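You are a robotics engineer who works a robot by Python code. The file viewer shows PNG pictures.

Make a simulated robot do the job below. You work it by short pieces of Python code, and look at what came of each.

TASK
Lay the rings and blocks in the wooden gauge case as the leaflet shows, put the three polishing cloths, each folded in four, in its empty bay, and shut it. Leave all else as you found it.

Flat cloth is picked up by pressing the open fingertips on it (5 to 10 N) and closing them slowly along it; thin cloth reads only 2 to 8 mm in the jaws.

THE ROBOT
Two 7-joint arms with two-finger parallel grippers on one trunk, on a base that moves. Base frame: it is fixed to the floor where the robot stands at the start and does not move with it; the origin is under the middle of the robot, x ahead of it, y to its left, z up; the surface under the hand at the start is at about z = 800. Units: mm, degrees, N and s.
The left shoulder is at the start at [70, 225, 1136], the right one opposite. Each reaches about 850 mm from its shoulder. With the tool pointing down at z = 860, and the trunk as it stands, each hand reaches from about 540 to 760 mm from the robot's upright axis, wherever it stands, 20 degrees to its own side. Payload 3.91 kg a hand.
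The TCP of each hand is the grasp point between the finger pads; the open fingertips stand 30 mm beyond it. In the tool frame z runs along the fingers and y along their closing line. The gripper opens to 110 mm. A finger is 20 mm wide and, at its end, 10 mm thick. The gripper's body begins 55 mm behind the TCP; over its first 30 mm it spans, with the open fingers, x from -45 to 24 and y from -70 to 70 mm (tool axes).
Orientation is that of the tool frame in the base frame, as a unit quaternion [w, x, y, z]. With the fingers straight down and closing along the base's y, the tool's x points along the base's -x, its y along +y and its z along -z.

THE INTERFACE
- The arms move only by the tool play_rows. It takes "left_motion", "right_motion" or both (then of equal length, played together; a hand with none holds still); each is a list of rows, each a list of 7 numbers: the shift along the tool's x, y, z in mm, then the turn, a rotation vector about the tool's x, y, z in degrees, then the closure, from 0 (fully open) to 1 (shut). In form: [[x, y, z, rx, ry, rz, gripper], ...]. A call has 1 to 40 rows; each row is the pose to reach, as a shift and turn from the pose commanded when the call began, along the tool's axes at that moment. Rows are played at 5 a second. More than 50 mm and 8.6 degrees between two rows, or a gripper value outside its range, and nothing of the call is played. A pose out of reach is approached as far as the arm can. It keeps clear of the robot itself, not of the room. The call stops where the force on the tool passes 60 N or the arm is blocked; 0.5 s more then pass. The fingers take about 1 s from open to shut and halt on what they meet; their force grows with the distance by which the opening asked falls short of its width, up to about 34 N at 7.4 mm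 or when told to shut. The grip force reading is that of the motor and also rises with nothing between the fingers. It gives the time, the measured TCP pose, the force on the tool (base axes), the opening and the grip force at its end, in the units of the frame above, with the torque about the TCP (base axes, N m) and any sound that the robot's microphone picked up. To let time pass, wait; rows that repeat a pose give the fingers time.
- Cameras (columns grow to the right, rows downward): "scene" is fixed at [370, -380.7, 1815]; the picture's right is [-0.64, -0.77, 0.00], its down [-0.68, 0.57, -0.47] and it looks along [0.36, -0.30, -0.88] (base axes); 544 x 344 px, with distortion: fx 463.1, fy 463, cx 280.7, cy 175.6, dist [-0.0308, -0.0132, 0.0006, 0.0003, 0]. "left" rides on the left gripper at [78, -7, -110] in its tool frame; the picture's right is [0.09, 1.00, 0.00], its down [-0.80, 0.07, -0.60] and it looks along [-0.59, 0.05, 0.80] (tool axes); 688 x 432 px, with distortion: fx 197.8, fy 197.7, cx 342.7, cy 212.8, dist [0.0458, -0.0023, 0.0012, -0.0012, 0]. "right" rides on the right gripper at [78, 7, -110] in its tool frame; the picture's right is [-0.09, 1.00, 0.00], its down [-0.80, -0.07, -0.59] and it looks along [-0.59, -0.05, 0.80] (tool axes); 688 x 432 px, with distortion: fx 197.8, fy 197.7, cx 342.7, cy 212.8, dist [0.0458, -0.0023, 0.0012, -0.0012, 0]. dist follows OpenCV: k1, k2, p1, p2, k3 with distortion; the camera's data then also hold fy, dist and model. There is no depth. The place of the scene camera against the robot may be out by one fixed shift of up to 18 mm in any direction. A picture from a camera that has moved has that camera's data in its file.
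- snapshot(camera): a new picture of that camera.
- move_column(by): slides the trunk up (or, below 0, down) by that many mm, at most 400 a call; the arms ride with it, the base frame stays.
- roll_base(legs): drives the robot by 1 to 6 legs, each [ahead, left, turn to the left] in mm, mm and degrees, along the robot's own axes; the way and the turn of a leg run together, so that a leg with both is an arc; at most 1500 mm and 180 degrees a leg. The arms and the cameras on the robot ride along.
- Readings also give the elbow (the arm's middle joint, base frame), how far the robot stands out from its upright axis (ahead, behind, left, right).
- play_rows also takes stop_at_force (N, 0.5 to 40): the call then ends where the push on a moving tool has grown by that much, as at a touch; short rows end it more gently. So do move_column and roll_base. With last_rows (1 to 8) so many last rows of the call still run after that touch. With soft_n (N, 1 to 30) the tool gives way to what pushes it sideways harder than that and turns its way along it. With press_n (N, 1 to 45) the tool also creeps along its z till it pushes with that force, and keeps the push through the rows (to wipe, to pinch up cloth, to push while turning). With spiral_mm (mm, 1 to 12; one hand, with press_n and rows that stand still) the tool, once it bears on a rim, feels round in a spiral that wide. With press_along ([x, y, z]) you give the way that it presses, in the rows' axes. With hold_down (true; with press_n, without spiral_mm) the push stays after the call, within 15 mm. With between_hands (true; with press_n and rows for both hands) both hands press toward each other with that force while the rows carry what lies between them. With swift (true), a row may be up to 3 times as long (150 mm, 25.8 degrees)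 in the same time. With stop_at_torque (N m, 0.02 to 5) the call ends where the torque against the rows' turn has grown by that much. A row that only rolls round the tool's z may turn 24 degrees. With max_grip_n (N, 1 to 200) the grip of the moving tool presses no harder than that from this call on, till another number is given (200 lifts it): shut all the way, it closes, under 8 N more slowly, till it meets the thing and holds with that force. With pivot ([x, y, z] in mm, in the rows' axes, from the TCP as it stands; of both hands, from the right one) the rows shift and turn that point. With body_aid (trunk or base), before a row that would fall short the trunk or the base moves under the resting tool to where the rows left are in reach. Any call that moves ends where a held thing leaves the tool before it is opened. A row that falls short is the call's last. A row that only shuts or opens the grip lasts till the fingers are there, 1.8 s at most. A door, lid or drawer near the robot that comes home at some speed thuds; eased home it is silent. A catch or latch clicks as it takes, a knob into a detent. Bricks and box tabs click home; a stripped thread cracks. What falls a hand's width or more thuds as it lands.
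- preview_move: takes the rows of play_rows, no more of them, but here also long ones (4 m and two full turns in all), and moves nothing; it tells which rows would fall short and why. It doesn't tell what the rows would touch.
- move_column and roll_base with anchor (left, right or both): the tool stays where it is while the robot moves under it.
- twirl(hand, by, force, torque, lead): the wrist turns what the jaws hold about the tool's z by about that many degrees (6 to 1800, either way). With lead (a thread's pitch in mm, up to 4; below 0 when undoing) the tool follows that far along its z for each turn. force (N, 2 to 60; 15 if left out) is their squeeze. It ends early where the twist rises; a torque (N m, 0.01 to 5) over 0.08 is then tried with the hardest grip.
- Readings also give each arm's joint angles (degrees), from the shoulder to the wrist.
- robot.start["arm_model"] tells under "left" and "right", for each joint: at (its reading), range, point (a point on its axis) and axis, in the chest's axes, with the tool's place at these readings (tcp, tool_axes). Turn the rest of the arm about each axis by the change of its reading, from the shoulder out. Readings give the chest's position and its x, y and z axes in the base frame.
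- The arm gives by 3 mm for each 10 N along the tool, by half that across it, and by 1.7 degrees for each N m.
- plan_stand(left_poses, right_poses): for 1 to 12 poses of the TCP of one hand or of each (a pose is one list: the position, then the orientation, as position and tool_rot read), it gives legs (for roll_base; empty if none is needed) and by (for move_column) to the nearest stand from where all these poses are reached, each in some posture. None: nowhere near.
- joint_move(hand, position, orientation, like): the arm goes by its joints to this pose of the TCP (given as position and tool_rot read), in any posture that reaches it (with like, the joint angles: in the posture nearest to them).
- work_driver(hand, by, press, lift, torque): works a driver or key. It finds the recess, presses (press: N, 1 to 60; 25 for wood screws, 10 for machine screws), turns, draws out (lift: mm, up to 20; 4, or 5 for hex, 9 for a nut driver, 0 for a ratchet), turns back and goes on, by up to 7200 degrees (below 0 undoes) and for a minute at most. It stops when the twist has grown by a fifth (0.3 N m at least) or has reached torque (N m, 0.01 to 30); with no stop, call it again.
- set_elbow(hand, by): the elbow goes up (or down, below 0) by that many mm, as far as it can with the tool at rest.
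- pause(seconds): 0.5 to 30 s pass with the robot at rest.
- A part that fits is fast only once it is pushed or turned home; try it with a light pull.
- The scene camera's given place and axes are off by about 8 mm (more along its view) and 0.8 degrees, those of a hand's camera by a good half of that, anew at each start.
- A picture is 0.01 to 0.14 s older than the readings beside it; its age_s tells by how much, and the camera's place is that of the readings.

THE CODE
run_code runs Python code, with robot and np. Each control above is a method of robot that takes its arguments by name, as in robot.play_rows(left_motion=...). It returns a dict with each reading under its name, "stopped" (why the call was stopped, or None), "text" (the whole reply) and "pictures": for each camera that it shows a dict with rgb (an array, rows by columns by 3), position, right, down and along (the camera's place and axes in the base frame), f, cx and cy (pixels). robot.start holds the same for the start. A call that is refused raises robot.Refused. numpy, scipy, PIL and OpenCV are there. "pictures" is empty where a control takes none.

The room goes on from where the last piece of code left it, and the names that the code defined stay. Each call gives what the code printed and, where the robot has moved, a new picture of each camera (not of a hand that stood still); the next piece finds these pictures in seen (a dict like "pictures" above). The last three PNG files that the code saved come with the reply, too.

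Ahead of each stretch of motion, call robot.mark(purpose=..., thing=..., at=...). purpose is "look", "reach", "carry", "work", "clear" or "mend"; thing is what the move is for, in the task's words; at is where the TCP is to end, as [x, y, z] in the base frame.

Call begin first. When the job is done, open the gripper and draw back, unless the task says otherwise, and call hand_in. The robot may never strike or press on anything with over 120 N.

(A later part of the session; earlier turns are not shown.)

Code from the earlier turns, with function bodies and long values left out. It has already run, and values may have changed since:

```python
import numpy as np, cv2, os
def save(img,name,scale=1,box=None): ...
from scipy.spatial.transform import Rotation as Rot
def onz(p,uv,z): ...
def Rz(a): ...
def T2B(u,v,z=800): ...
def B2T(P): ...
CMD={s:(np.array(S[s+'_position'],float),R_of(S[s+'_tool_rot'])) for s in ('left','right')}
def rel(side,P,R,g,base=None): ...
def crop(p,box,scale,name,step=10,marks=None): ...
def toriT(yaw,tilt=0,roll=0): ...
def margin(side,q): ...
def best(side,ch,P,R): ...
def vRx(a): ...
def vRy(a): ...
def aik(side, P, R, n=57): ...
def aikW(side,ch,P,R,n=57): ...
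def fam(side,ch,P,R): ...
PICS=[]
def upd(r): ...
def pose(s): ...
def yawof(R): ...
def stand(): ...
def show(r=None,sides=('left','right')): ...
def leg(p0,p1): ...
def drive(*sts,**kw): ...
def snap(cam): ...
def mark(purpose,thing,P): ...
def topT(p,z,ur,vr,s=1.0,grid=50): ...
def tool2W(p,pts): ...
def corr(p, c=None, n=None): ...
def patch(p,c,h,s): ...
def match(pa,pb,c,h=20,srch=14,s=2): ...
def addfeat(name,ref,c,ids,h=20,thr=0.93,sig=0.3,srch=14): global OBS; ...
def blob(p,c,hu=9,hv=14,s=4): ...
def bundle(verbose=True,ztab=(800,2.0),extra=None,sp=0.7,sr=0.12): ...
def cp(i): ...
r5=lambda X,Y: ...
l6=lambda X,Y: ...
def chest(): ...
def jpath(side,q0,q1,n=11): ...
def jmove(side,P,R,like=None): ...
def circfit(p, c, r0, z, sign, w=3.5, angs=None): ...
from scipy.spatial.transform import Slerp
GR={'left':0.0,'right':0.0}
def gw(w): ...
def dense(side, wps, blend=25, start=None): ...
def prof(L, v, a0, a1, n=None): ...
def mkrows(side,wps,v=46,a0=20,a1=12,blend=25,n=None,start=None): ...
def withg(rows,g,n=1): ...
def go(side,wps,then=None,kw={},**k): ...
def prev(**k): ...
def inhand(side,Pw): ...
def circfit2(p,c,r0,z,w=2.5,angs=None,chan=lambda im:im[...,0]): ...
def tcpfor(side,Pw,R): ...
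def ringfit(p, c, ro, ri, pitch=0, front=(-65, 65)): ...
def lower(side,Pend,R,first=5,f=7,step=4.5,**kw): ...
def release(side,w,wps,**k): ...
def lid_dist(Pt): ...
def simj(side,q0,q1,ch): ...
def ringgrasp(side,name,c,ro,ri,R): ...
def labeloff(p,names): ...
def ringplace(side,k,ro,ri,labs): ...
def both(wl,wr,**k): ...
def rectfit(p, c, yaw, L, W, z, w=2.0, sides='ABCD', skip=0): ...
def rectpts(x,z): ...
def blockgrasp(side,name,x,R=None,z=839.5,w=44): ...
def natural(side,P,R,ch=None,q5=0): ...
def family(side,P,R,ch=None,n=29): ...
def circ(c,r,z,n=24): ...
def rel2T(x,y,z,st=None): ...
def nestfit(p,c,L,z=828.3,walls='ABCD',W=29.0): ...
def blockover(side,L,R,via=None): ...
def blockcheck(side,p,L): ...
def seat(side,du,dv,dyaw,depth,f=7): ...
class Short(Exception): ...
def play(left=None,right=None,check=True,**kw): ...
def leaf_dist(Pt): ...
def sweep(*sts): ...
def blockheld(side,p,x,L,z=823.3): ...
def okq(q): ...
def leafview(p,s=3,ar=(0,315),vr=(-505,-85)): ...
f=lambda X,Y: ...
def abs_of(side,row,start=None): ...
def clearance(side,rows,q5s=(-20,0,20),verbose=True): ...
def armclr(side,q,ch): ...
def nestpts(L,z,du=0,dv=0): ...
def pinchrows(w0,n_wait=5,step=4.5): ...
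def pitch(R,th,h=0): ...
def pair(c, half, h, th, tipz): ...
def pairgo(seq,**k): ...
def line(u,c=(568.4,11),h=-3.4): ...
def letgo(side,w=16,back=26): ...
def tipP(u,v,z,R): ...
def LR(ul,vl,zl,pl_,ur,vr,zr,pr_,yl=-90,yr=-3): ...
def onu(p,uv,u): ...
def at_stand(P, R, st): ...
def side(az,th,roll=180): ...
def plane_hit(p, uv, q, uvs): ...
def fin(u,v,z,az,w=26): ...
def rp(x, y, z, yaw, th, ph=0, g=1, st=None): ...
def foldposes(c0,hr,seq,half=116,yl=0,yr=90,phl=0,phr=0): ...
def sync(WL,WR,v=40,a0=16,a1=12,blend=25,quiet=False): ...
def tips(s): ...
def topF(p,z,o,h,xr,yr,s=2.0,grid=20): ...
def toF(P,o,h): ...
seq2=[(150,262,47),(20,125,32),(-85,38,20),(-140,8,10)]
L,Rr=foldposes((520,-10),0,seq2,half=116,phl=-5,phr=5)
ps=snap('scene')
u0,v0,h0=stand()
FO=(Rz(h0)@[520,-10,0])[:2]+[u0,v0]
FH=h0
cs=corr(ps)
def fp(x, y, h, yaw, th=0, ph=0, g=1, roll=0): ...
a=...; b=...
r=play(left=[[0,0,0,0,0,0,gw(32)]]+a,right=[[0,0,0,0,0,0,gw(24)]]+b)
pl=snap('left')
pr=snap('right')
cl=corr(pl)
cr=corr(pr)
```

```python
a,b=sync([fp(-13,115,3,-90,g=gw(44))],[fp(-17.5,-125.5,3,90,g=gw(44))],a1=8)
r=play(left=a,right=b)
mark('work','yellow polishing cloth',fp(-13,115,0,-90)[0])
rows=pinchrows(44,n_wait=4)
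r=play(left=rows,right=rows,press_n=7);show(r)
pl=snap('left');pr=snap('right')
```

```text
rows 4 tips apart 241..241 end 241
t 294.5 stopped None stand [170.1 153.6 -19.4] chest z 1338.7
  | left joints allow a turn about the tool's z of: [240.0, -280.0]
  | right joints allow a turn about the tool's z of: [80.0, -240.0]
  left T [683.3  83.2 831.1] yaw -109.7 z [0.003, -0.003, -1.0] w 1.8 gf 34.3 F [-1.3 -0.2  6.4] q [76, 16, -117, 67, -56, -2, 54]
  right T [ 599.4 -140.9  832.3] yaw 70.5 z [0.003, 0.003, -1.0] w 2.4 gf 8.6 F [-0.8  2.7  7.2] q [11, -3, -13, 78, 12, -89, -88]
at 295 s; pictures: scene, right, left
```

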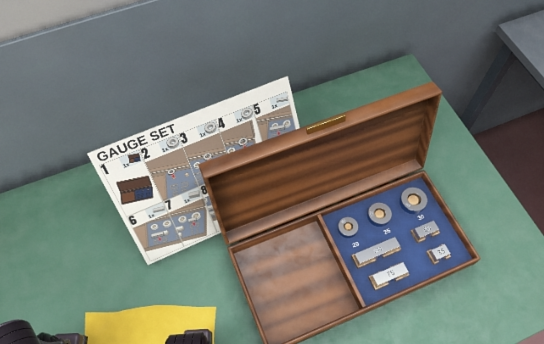

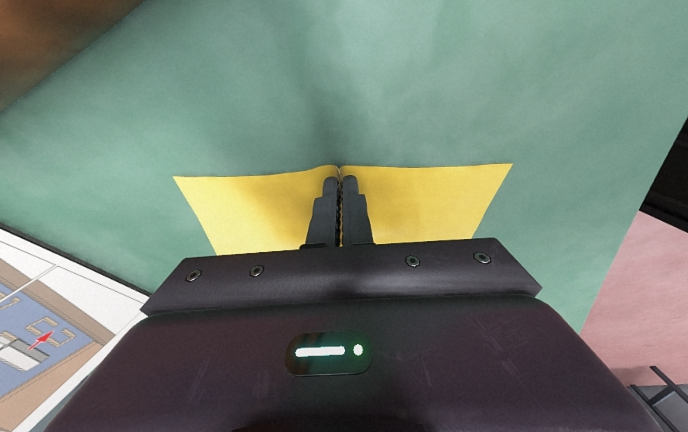

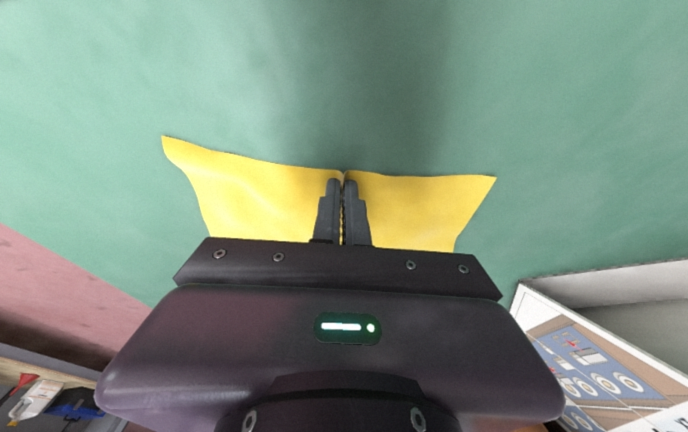

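```python
def pr2(x,h,th,half,phl=0,phr=0,y=0): return fp(x,y+half,h,-90,th,phl),fp(x,y-half,h,90,th,phr)
W=[pr2(-15,70,6,120,y=-5),pr2(-15,140,14,120,y=-5)]
FO=np.array([615,25.]);FH=-45
W+=[pr2(175,142,15,120,10,25),pr2(160,131,16,120,10,25),pr2(120,109,20,120,10,20),pr2(60,57,27,120,5,10),pr2(18,19,33,120,0,0),pr2(0,10,35,120,0,0)]
mark('work','yellow polishing cloth',W[-1][0][0])
a,b=sync([w[0] for w in W],[w[1] for w in W],v=28,a0=12,a1=8,blend=16)
r=play(left=a,right=b);show(r)
pl=snap('left');pr=snap('right');ps=snap('scene');cl=corr(pl);cr=corr(pr);cs=corr(ps)
save(topF(cl,803,FO,FH,(-60,180),(-40,200),2.4),'a.png');save(topF(cr,803,FO,FH,(-60,180),(-200,40),2.4),'b.png');save(topF(cs,803,FO,FH,(-60,180),(-200,200),2.4),'c.png')
```

```text
rows 21 tips apart 234..240 end 240
t 299.2 stopped None stand [170.1 153.6 -19.4] chest z 1339.3
  | left joints allow a turn about the tool's z of: [200.0, -280.0]
  | right joints allow a turn about the tool's z of: [180.0, -310.0]
  left T [688.2 123.5 832.1] yaw -134.9 z [0.41, -0.402, -0.819] w 1.8 gf 33.9 F [-0.9  0.9 -1.2] q [71, 42, -125, 94, -7, -28, 10]
  right T [518.2 -48.2 833.4] yaw 45.2 z [0.4, -0.401, -0.824] w 2.1 gf 8.1 F [ 0.5  1.3 -0.3] q [21, 22, -87, 93, 64, -79, -43]
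at 299 s; pictures: scene, right, left, a.png, b.png, c.png
```

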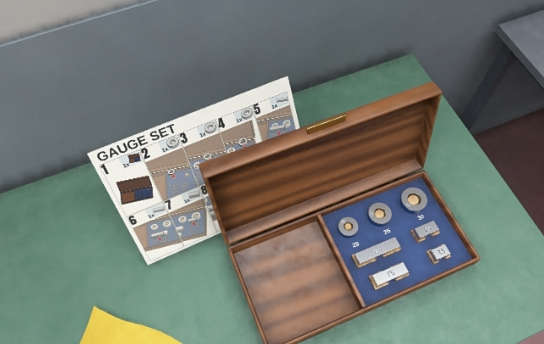

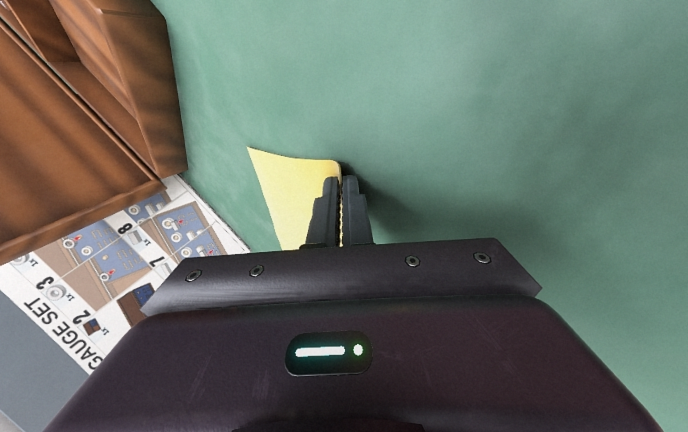

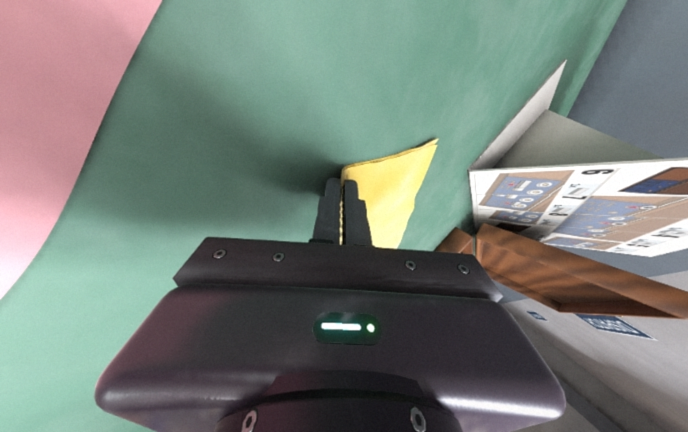

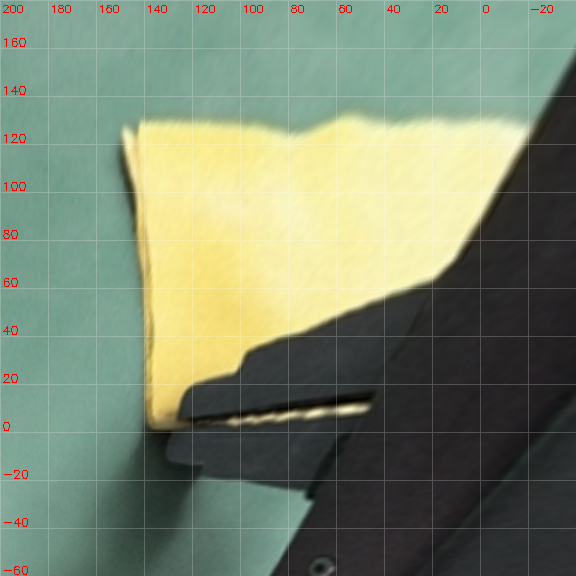

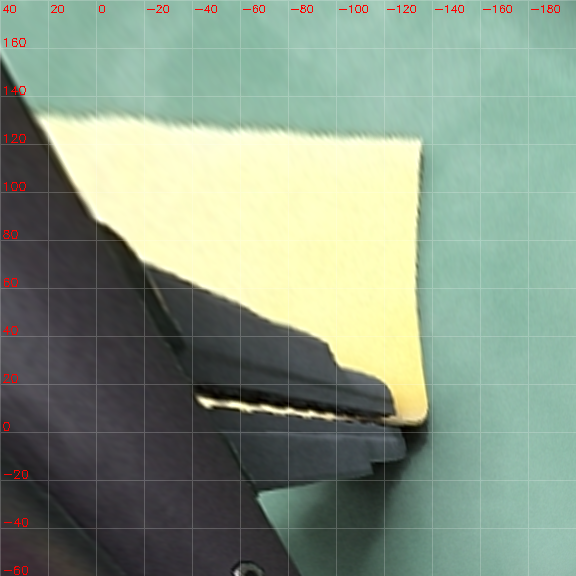

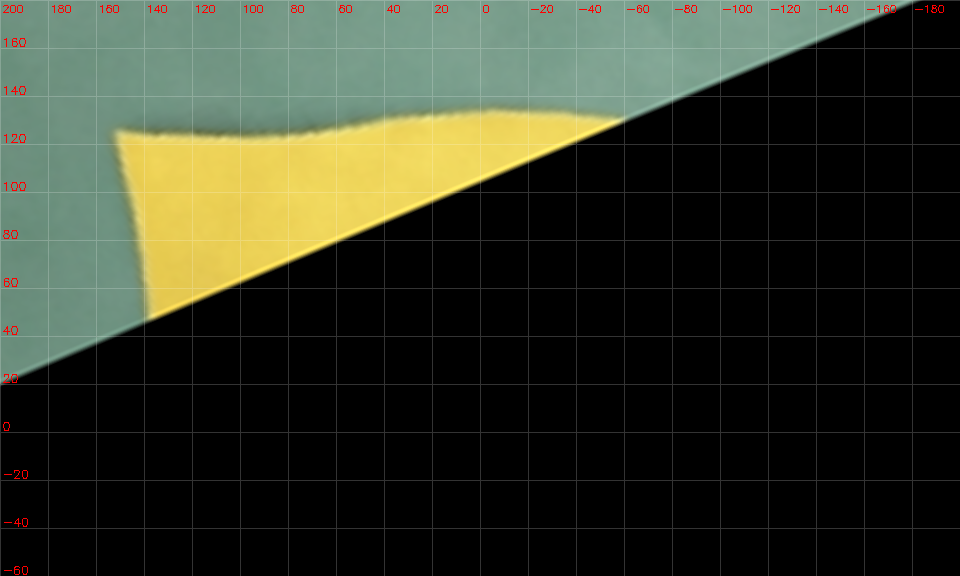

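```python
HO=(Rz(FH)@[54,-135,0])[:2]+FO;HH=45;print(HO)
def endposes(o,h,x,hh,half,lean,th,w,st=None):
    global FO,FH
    s=(FO,FH);FO,FH=o,h
    l=fp(x,half,hh,-90,th,0,gw(w) if w else 1,lean);r_=fp(x,-half,hh,90,th,0,gw(w) if w else 1,-lean)
    FO,FH=s
    if st is not None: l=(*at_stand(l[0],l[1],st),l[2]);r_=(*at_stand(r_[0],r_[1],st),r_[2])
    return l,r_
def back(side,d,w):
    P,R=CMD[side];return (P-d*R[:,2]+[0,0,4],R,gw(w))
for hb,dist,lean in [(25,450,0),(25,450,3),(25,450,6),(35,450,3)]:
    S3=(*(HO-dist*np.array([np.cos(np.radians(hb)),np.sin(np.radians(hb))])),hb)
    l1,r1=endposes(HO,HH,10,60,70,lean,0,40,S3);l2,r2=endposes(HO,HH,10,30,54,lean,0,40,S3);l3,r3=endposes(HO,HH,10,0,54,lean,2,40,S3)
    a,b=sync([back('left',30,16),l1,l2,l3],[back('right',30,16),r1,r2,r3]);print(np.round(S3),lean,B2T(l1[1][:,2]));prev(left=a,right=b)
```

```text
[ 557.7 -108.6]
rows 13 tips apart 108..242 end 108
[ 150. -299.   25.] 0 [ 0.  0. -1.]
every row is in reach
rows 13 tips apart 108..242 end 108
[ 150. -299.   25.] 3 [ 0.  -0.1 -1. ]
every row is in reach
rows 13 tips apart 108..242 end 108
[ 150. -299.   25.] 6 [ 0.  -0.1 -1. ]
every row is in reach
rows 12 tips apart 108..242 end 108
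[ 189. -367.   35.] 3 [-0.  -0.1 -1. ]
every row is in reach
at 299 s; pictures: scene
```

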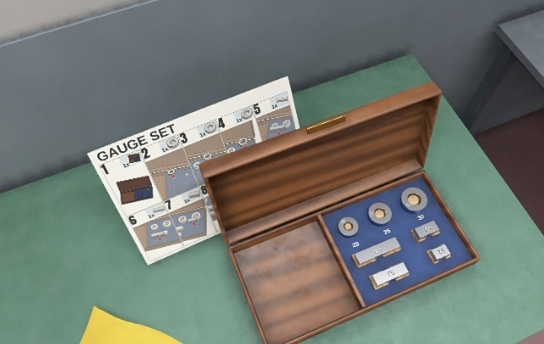

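```python
S3=(150,-299,25)
l1,r1=endposes(HO,HH,15,55,62,2,4.5,40,S3)
mark('reach','yellow polishing cloth',endposes(HO,HH,15,3,54,2,4.5,40)[0][0])
GR['left']=GR['right']=gw(16)
a,b=sync([back('left',30,16),(l1[0]+[0,0,15]+0.5*(CMD['left'][0]-l1[0])*[1,1,0],Slerp([0,1],Rot.from_matrix([CMD['left'][1],l1[1]]))(0.5).as_matrix(),gw(28)),l1],
         [back('right',30,16),(r1[0]+[0,0,15]+0.5*(CMD['right'][0]-r1[0])*[1,1,0],Slerp([0,1],Rot.from_matrix([CMD['right'][1],r1[1]]))(0.5).as_matrix(),gw(28)),r1])
z=[[0,0,0,0,0,0,gw(16)]]
r=play(left=z+a,right=z+b)
sweep(S3)
r=drive(S3);show(r)
FO,FH=HO,HH
pl=snap('left');pr=snap('right');cl=corr(pl);cr=corr(pr)
save(topF(cl,803,FO,FH,(-60,300),(-60,140),2.6),'a.png');save(topF(cr,803,FO,FH,(-60,300),(-140,60),2.6),'b.png')
```

```text
rows 11 tips apart 124..242 end 124
clearance lid, leaflet {'left': [326.0, 239.0], 'right': [160.0, 190.0]} axis to table leg 493
t 305.9 stopped None stand [ 152.7 -277.    25.9] chest z 1339.5
  left T [519.3 -31.8 886.8] yaw -44.1 z [0.08, 0.032, -0.996] w 39.0 gf 0.1 F [-1.1 -0.6 -1. ] q [69, 24, -99, 90, -70, -24, 84]
  right T [ 608.7 -118.6  886.7] yaw 135.9 z [0.036, 0.082, -0.996] w 40.8 gf 0.0 F [-0.4  1.7  1.4] q [8, -4, -24, 89, 15, -93, -101]
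at 306 s; pictures: scene, right, left, a.png, b.png
```

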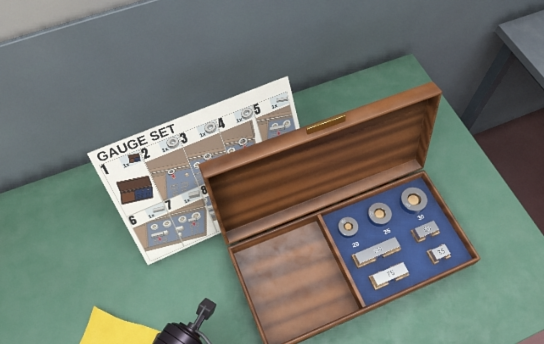

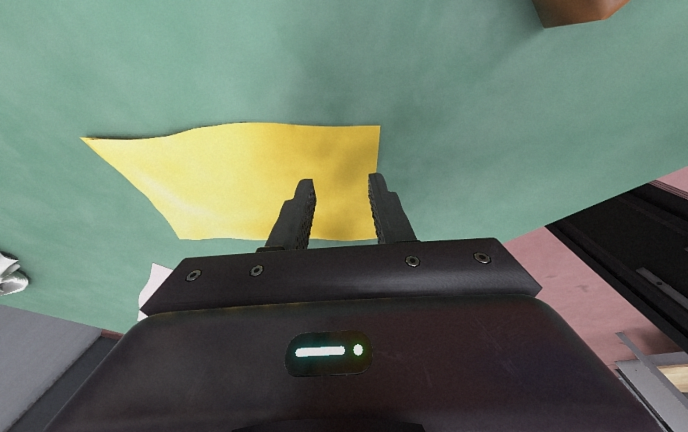

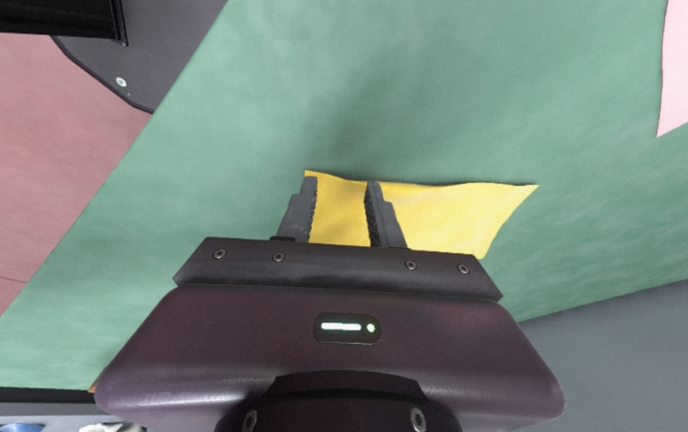

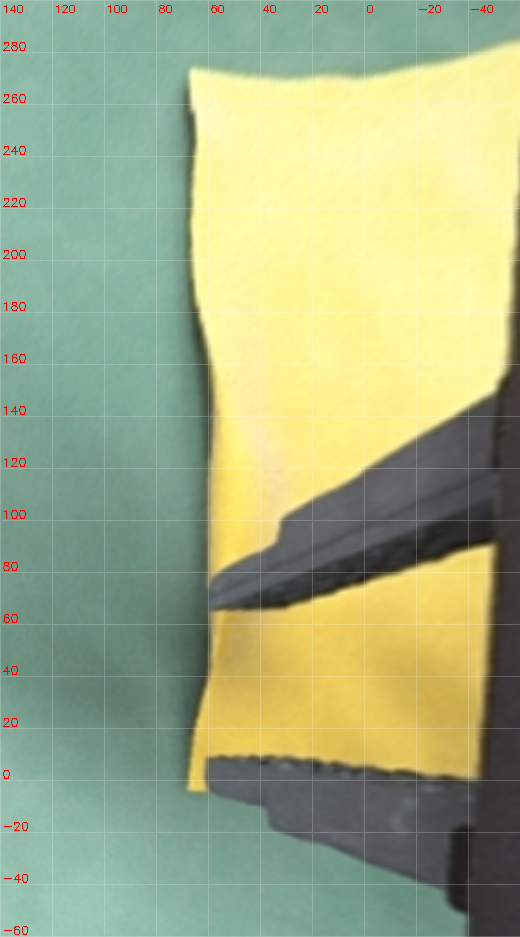

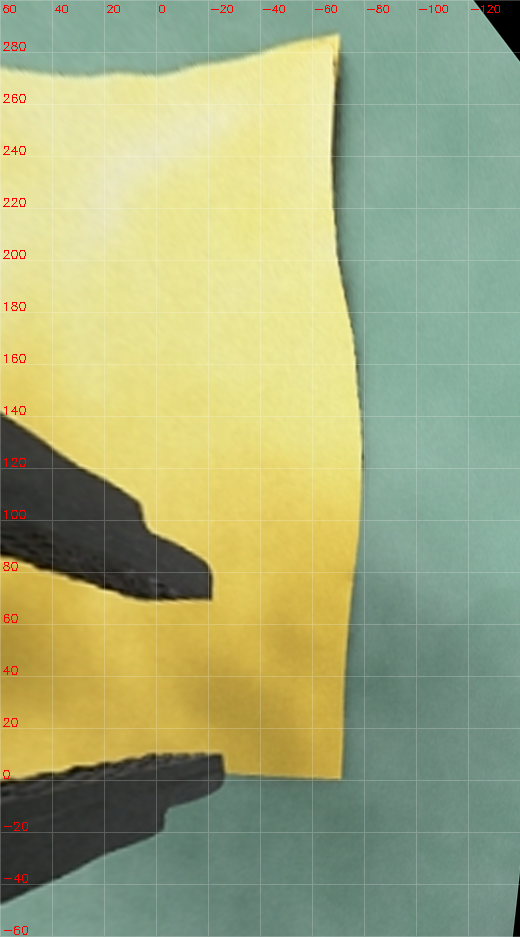

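```python
im=pr['rgb'][110:200,300:400].astype(float);g=im.mean(2);m=(im[:,:,0]>im[:,:,2]+50)
lo,hi=np.percentile(g[m],[2,98]);g=np.clip((g-lo)/(hi-lo),0,1)*255
save(np.repeat(g[:,:,None],3,2).astype(np.uint8),'a.png',9);crop(pr,(330,110,400,180),12,'b.png')
p=PICS[-4];print(p['cam'],p['t']);crop(p,(235,135,350,200),9,'c.png')
```

```text
right 299.2
at 306 s; pictures: a.png, b.png, c.png
```

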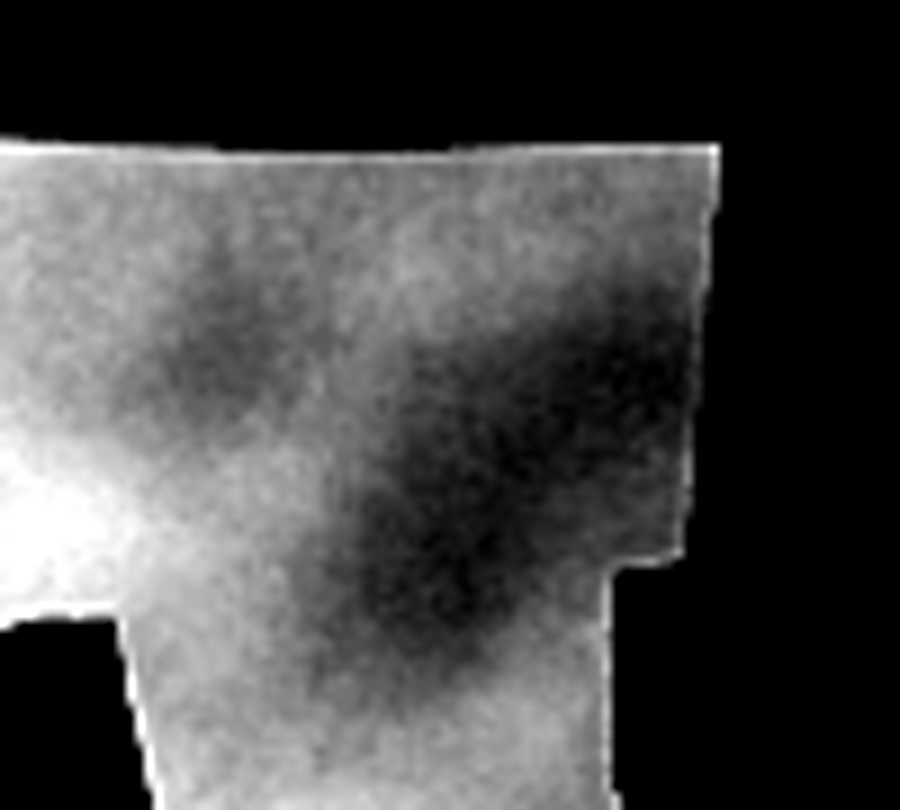

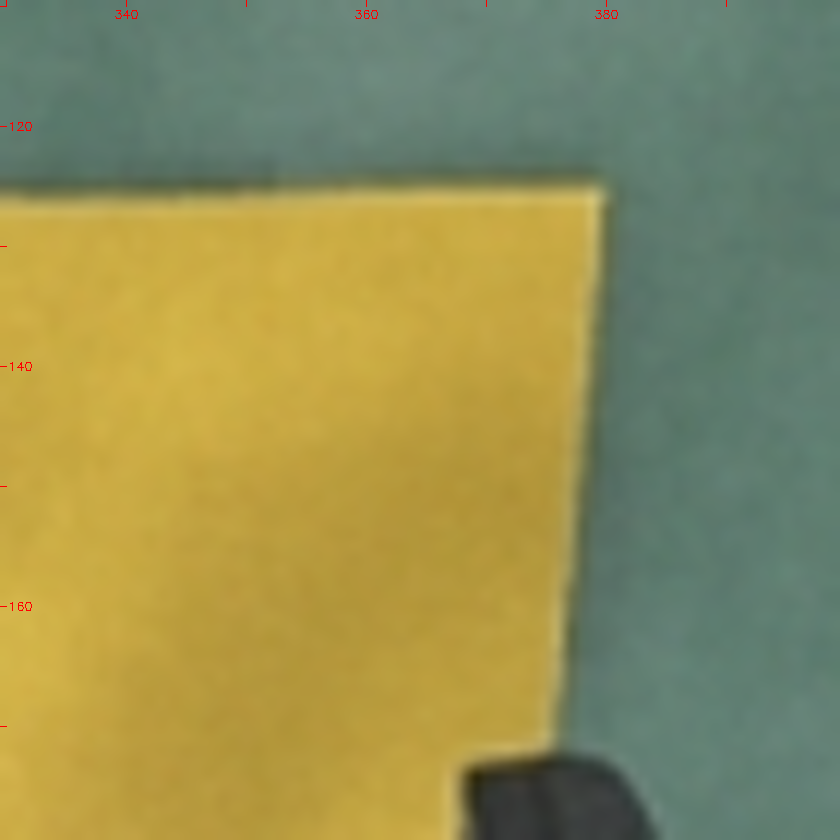

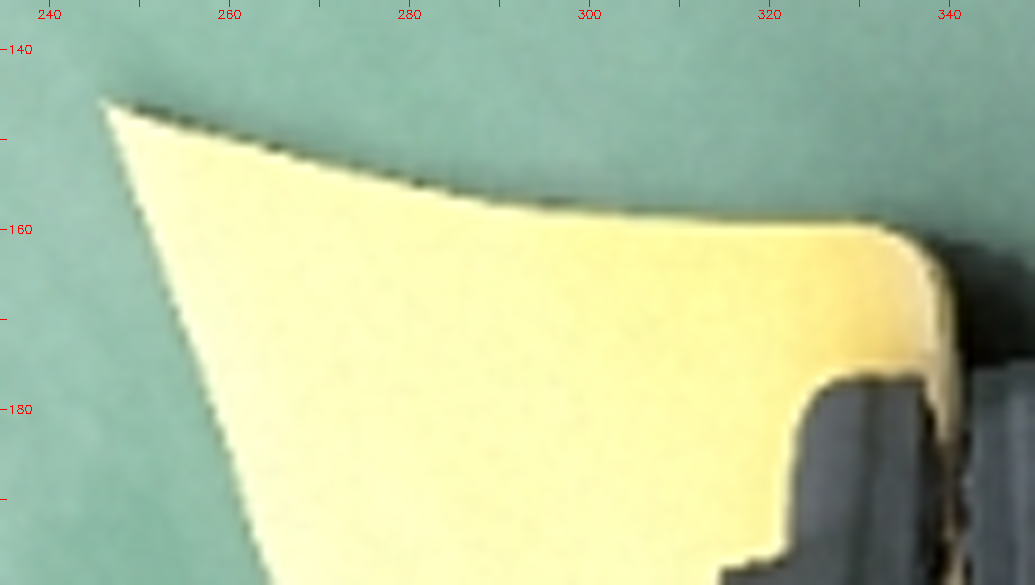

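```python
def sweep_pinch(side,xfar,y,w0,lean,th0=3.2,th1=6.5,h=3,n_wait=5,step=4,yaw=None):
    sg=1 if side=='left' else -1;yaw=-90*sg if yaw is None else yaw
    ws=[w0]*n_wait+list(np.arange(w0-step,3,-step))+[0,0,0];rows=[]
    for i,w in enumerate(ws):
        wl=max(ws[max(i-1,0)],3);th=th0+(th1-th0)*min(1,(w0-wl)/(w0-12.))
        P,R,_=fp(xfar-wl/2,y,h,yaw,th,0,1,sg*lean);rows.append(rel(side,P,R,gw(w) if w else 1.0))
    return rows
l=fp(26-18,52,3,-90,3.2,0,gw(36),1.5);r_=fp(31-18,-56,3,90,3.2,0,gw(36),-1.5)
mark('reach','yellow polishing cloth',l[0])
a,b=sync([l],[r_],a1=8)
r=play(left=a,right=b)
pl0=snap('left');pr0=snap('right')
mark('work','yellow polishing cloth',l[0])
r=play(left=sweep_pinch('left',26,52,36,1.5),right=sweep_pinch('right',31,-56,36,1.5),press_n=7,max_grip_n=200);show(r)
pl=snap('left');pr=snap('right')
save(np.hstack([pl0['rgb'][140:250,280:410],pr0['rgb'][140:250,280:410]]),'a.png',5);save(np.hstack([pl['rgb'][140:250,280:410],pr['rgb'][140:250,280:410]]),'b.png',5)
```

```text
rows 4 tips apart 108..123 end 108
t 310.7 stopped None stand [ 152.7 -277.1   25.9] chest z 1339.6
  | left joints allow a turn about the tool's z of: [160.0, -150.0]
  | right joints allow a turn about the tool's z of: [30.0, -160.0]
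  left T [535.7 -58.  832.9] yaw -45.0 z [0.095, 0.061, -0.994] w 6.9 gf 16.2 F [-2.6 -2.6  7.6] q [64, 15, -102, 78, -64, -27, 79]
  right T [ 616.9 -130.3  832.5] yaw 134.9 z [0.057, 0.099, -0.993] w 2.1 gf 13.6 F [-2.3  0.3  6.3] q [6, -6, -20, 82, 12, -83, -102]
at 311 s; pictures: scene, right, left, a.png, b.png
```

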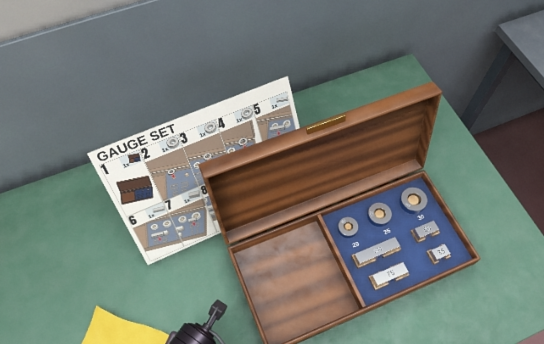

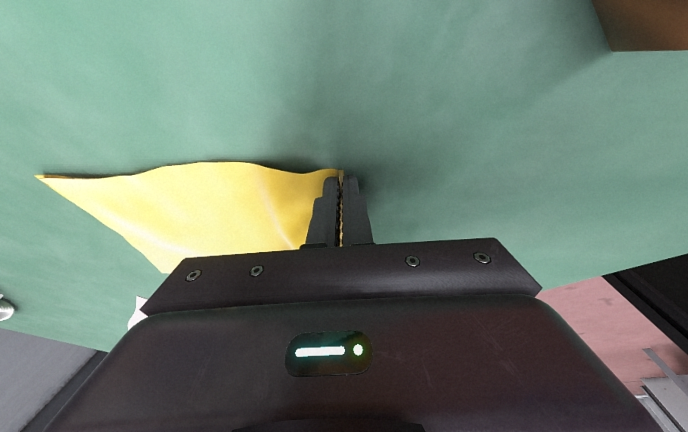

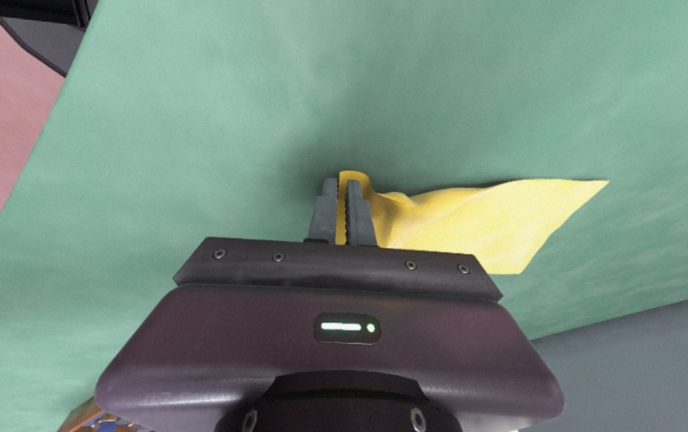

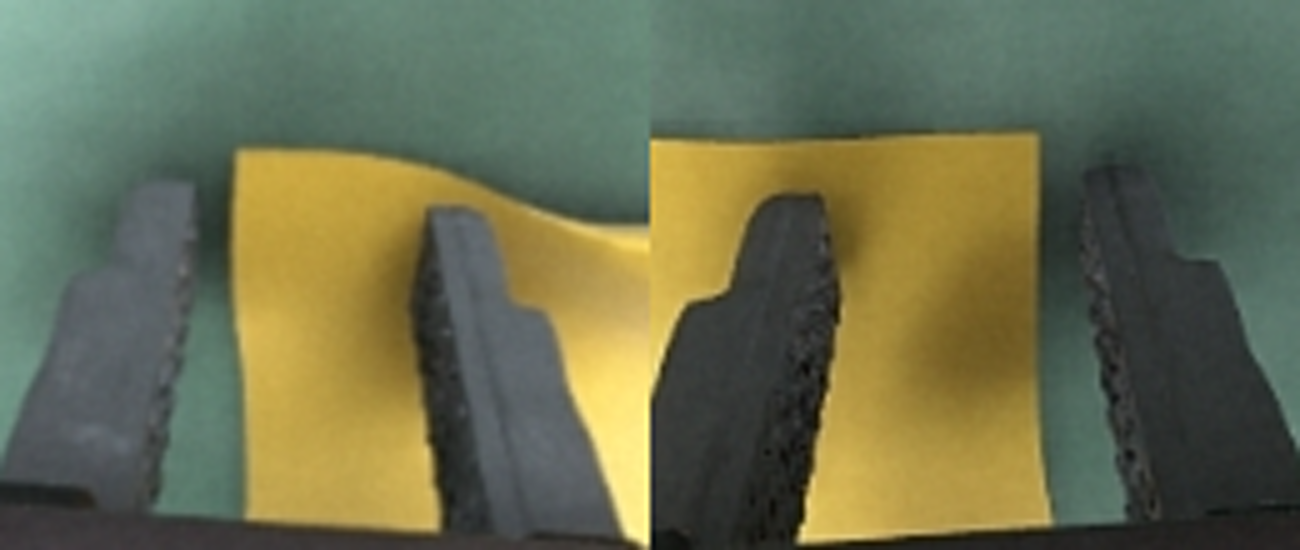

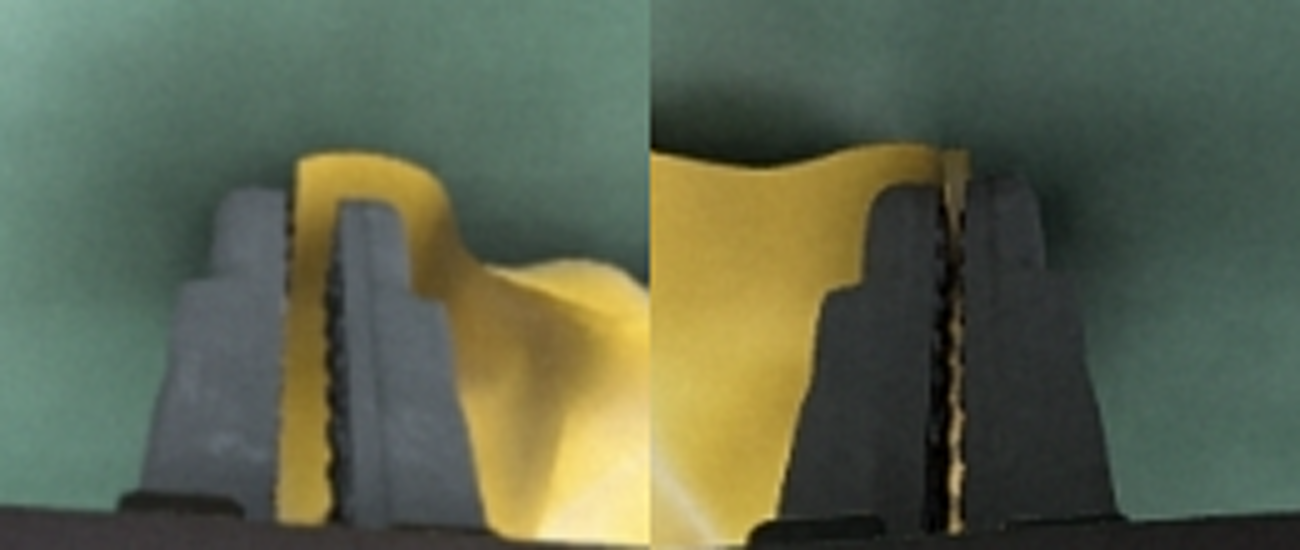

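```python
r=upd(robot.pause(seconds=0.5));show(r)
pl=snap('left');pr=snap('right')
crop(pl,(300,150,460,260),7,'a.png');crop(pr,(200,140,390,260),6,'b.png')
```

```text
t 311.2 stopped None stand [ 152.6 -277.1   25.9] chest z 1339.6
  left T [535.7 -58.  832.9] yaw -45.0 z [0.095, 0.061, -0.994] w 6.9 gf 16.4 F [-2.5 -2.7  7.5] q [64, 15, -102, 78, -64, -27, 79]
  right T [ 616.9 -130.3  832.5] yaw 134.9 z [0.06, 0.101, -0.993] w 2.1 gf 13.5 F [-1.9  0.6  5.6] q [6, -6, -20, 82, 12, -83, -102]
at 311 s; pictures: scene, a.png, b.png
```

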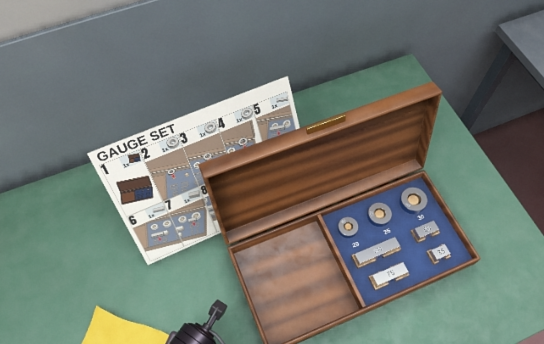

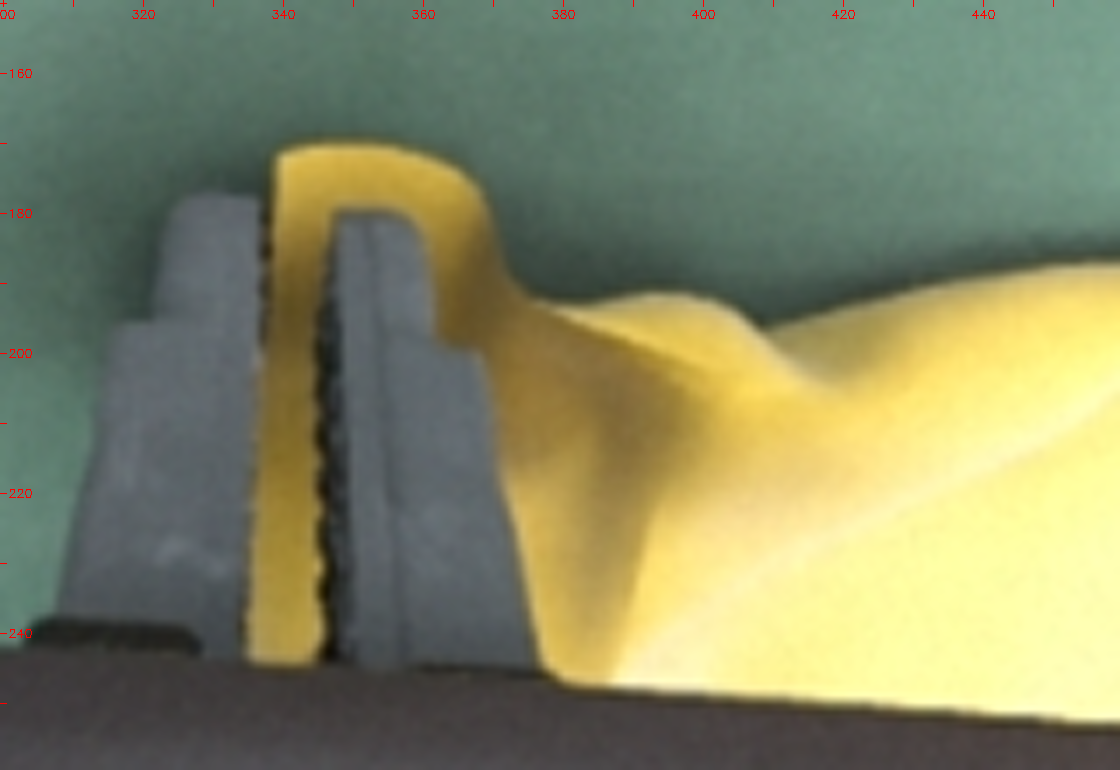

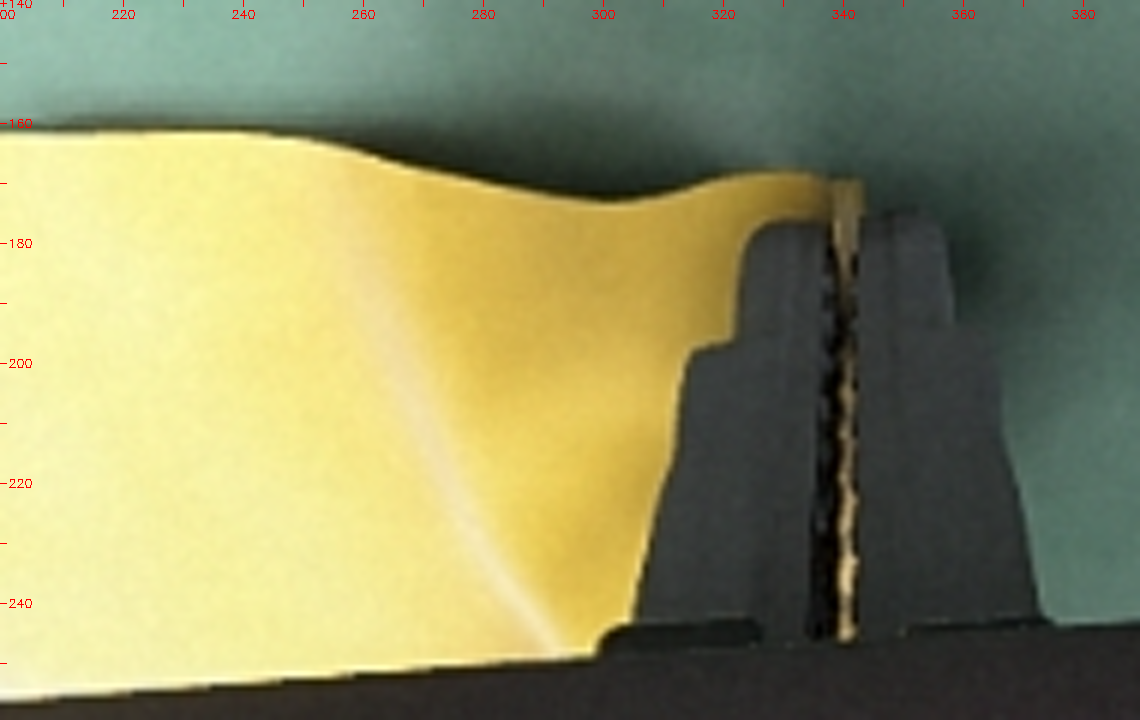

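```python
mark('mend','yellow polishing cloth',fp(22,52,3,-90)[0])
h=toF(tips('left'),FO,FH)[2]-801
rows=[]
for xf,w,th in [(26,14,3.5),(26,20,0.5),(22,24,0),(16,28,0),(10,32,0),(6,34,0),(6,34,0)]:
    P,R,_=fp(xf-w/2,52,h,-90,th,0,1,1.5);rows.append(rel('left',P,R,gw(w)))
r=play(left=rows,press_n=4)
GR['right']=1.0
a,b=sync([fp(-11,53,14,-90,0,0,gw(34),1.5),fp(20,53,14,-90,0,0,gw(34),1.5)],[fp(26,-56,14,90,6.5,0,1,-1.5),fp(24,-56,28,90,6.5,0,1,-1.5)],v=14,a0=8,a1=6,blend=6)
r=play(left=a,right=[[0,0,0,0,0,0,1.0]]+b[:-1]+[b[-1]]);show(r)
pl=snap('left');pr=snap('right')
crop(pl,(280,140,460,260),6,'a.png');crop(pr,(200,120,390,260),6,'b.png')
```

```text
rows 5 tips apart 110..115 end 110
t 314.5 stopped None stand [ 152.6 -277.1   25.9] chest z 1339.5
  | left joints allow a turn about the tool's z of: [280.0, -120.0]
  | right joints allow a turn about the tool's z of: [70.0, -150.0]
  left T [532.7 -56.4 842.3] yaw -44.9 z [0.015, -0.024, -1.0] w 32.1 gf 0.0 F [-0.5 -2.  -0.4] q [64, 16, -98, 77, -67, -20, 77]
  right T [ 611.8 -135.2  856.7] yaw 134.8 z [0.055, 0.099, -0.994] w 2.1 gf 12.8 F [-2.   0.   1.5] q [5, -4, -21, 88, 13, -87, -101]
at 314 s; pictures: scene, right, left, a.png, b.png
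```

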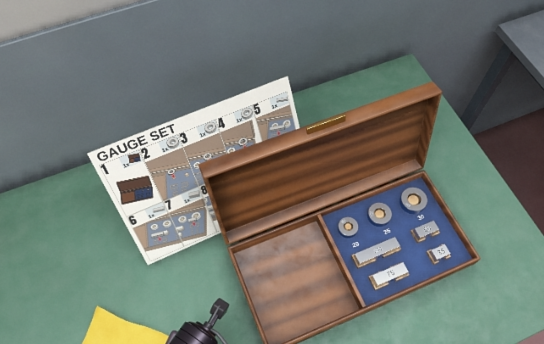

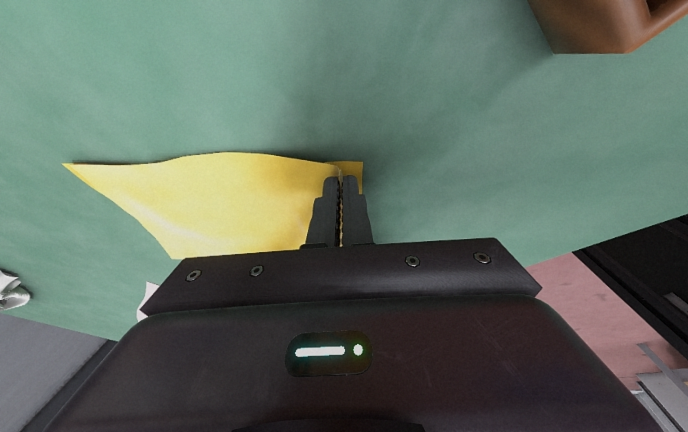

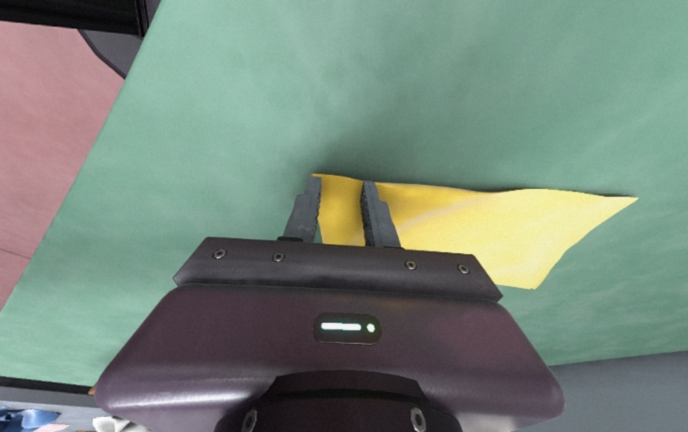

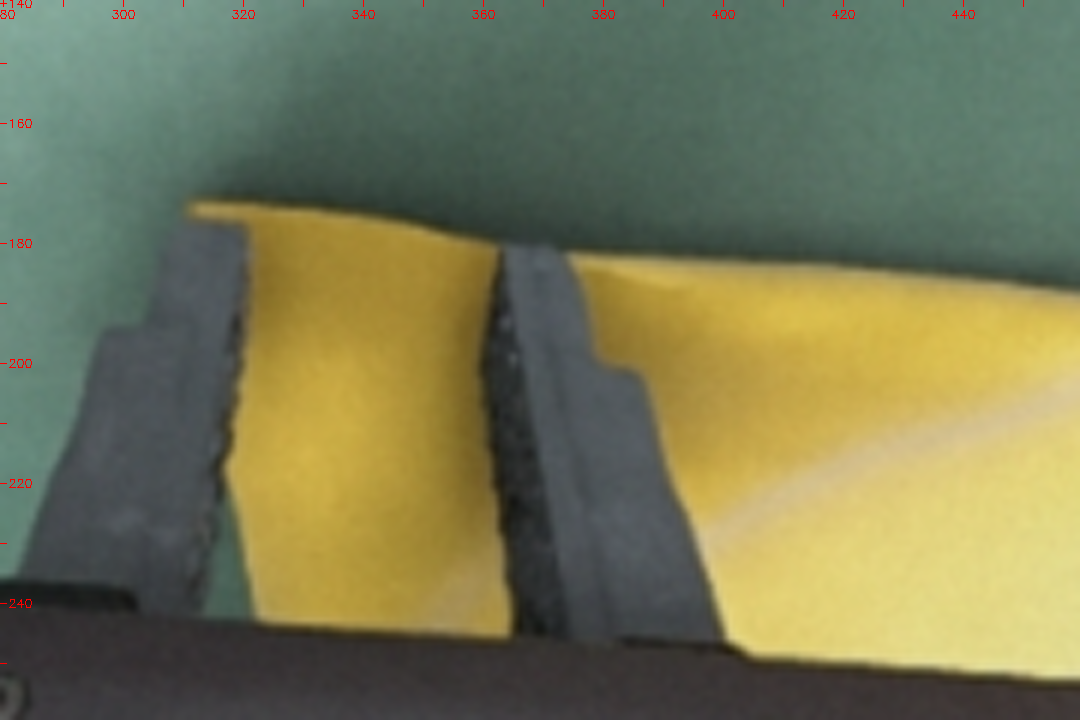

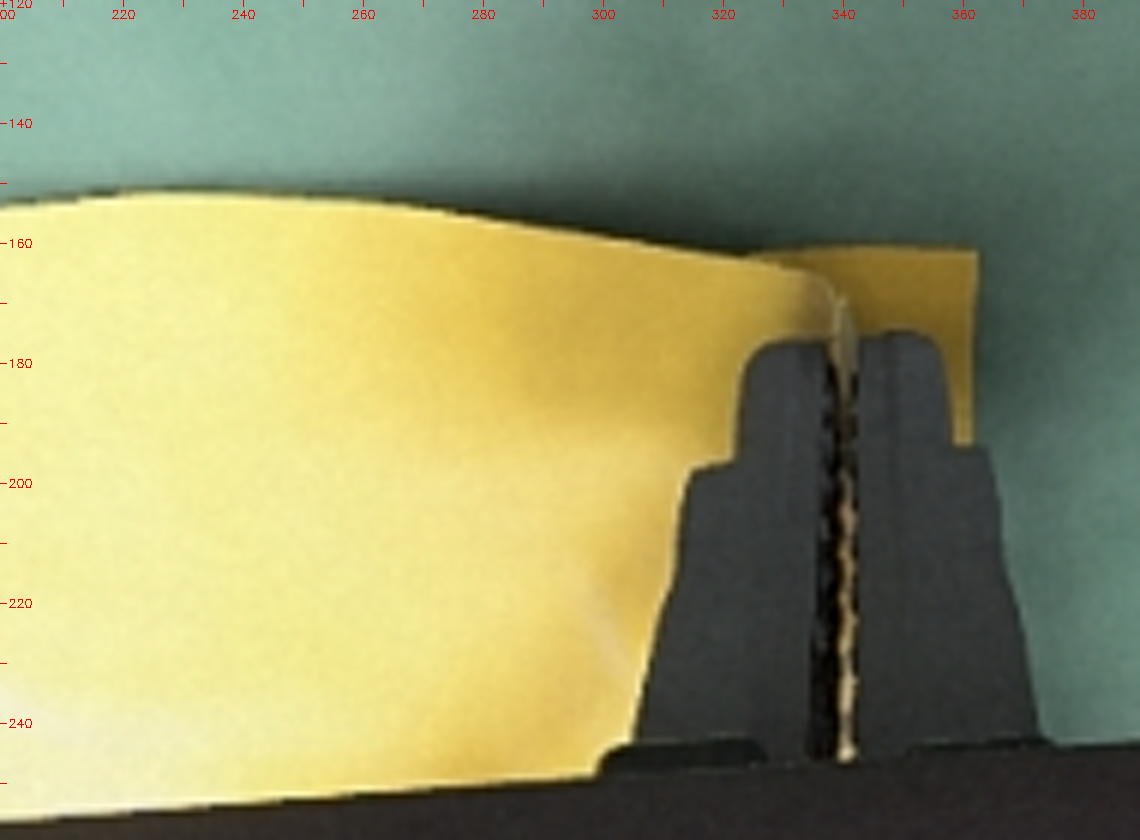

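```python
cl=corr(pl);cr=corr(pr)
print('lower corner',toF(onz(cr,(362.3,161),801.5),FO,FH),toF(onz(cr,(361.5,190),801.5),FO,FH))
print('fold corner',toF(onz(cl,(310.5,174),803),FO,FH),toF(onz(cl,(317,217),803),FO,FH),toF(onz(cl,(322,243),803),FO,FH),toF(onz(cl,(363,180),803),FO,FH),toF(onz(cl,(363,180),809),FO,FH))
print('far corners',toF(onz(cl,(637,197),802),FO,FH),toF(onz(cr,(62,163.5),802),FO,FH))
print(toF(tips('left'),FO,FH),toF(tips('right'),FO,FH))
save(topF(cl,803,FO,FH,(-40,300),(-60,100),2.6),'a.png');save(topF(cr,802,FO,FH,(-40,300),(-100,60),2.6),'b.png')
print(r['text'])
```

```text
lower corner [  7.5 -65.1 801.5] [  9.  -37.  801.5]
fold corner [ -7.2  60.1 803. ] [ -1.   13.9 803. ] [  5.2 -22.6 803. ] [ 37.2  59.  803. ] [ 36.2  62.3 809. ]
far corners [269.  64. 802.] [285.7 -72.  802. ]
[ 19.   53.8 812.3] [ 22.7 -56.1 826.9]
time: 314.5
left_position: [491.1, -214.0, 842.3]
left_tool_rot: [0.01, 0.518, 0.855, -0.01]
left_contact_force: [-1.1, -1.8, -0.4]
left_torque: [0.04, -0.07, 0.06]
left_gripper_width: 32.1
left_grasp_force: 0.0
left_joint angles: [64.0, 16.5, -98.3, 76.9, -67.0, -20.1, 76.9]
left_elbow: [347.0, 24.0, 1209.0]
right_position: [542.8, -312.9, 856.7]
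right_tool_rot: [-0.055, 0.853, -0.519, 0.015]
right_contact_force: [-1.9, 0.6, 1.5]
right_torque: [-0.08, -0.36, -0.19]
right_gripper_width: 2.1
right_grasp_force: 12.8
right_joint angles: [4.9, -4.2, -20.8, 87.8, 12.6, -87.2, -100.7]
right_elbow: [203.0, -491.0, 1044.0]
left joints allow a turn about the tool's z of: [280.0, -120.0]
right joints allow a turn about the tool's z of: [70.0, -150.0]
trunk travel left (down, up): [-835.0, 105.0]
robot x, y, heading: [62.2, -310.2, 8.4]
stands out: [530.0, 260.0, 360.0, 280.0]
chest position: [66.0, -312.3, 1339.5]
chest axes: [[0.9893, 0.1456, -0.0038], [-0.1456, 0.9893, -0.0001], [0.0037, 0.0007, 1.0]]
at 314 s; pictures: a.png, b.png
```

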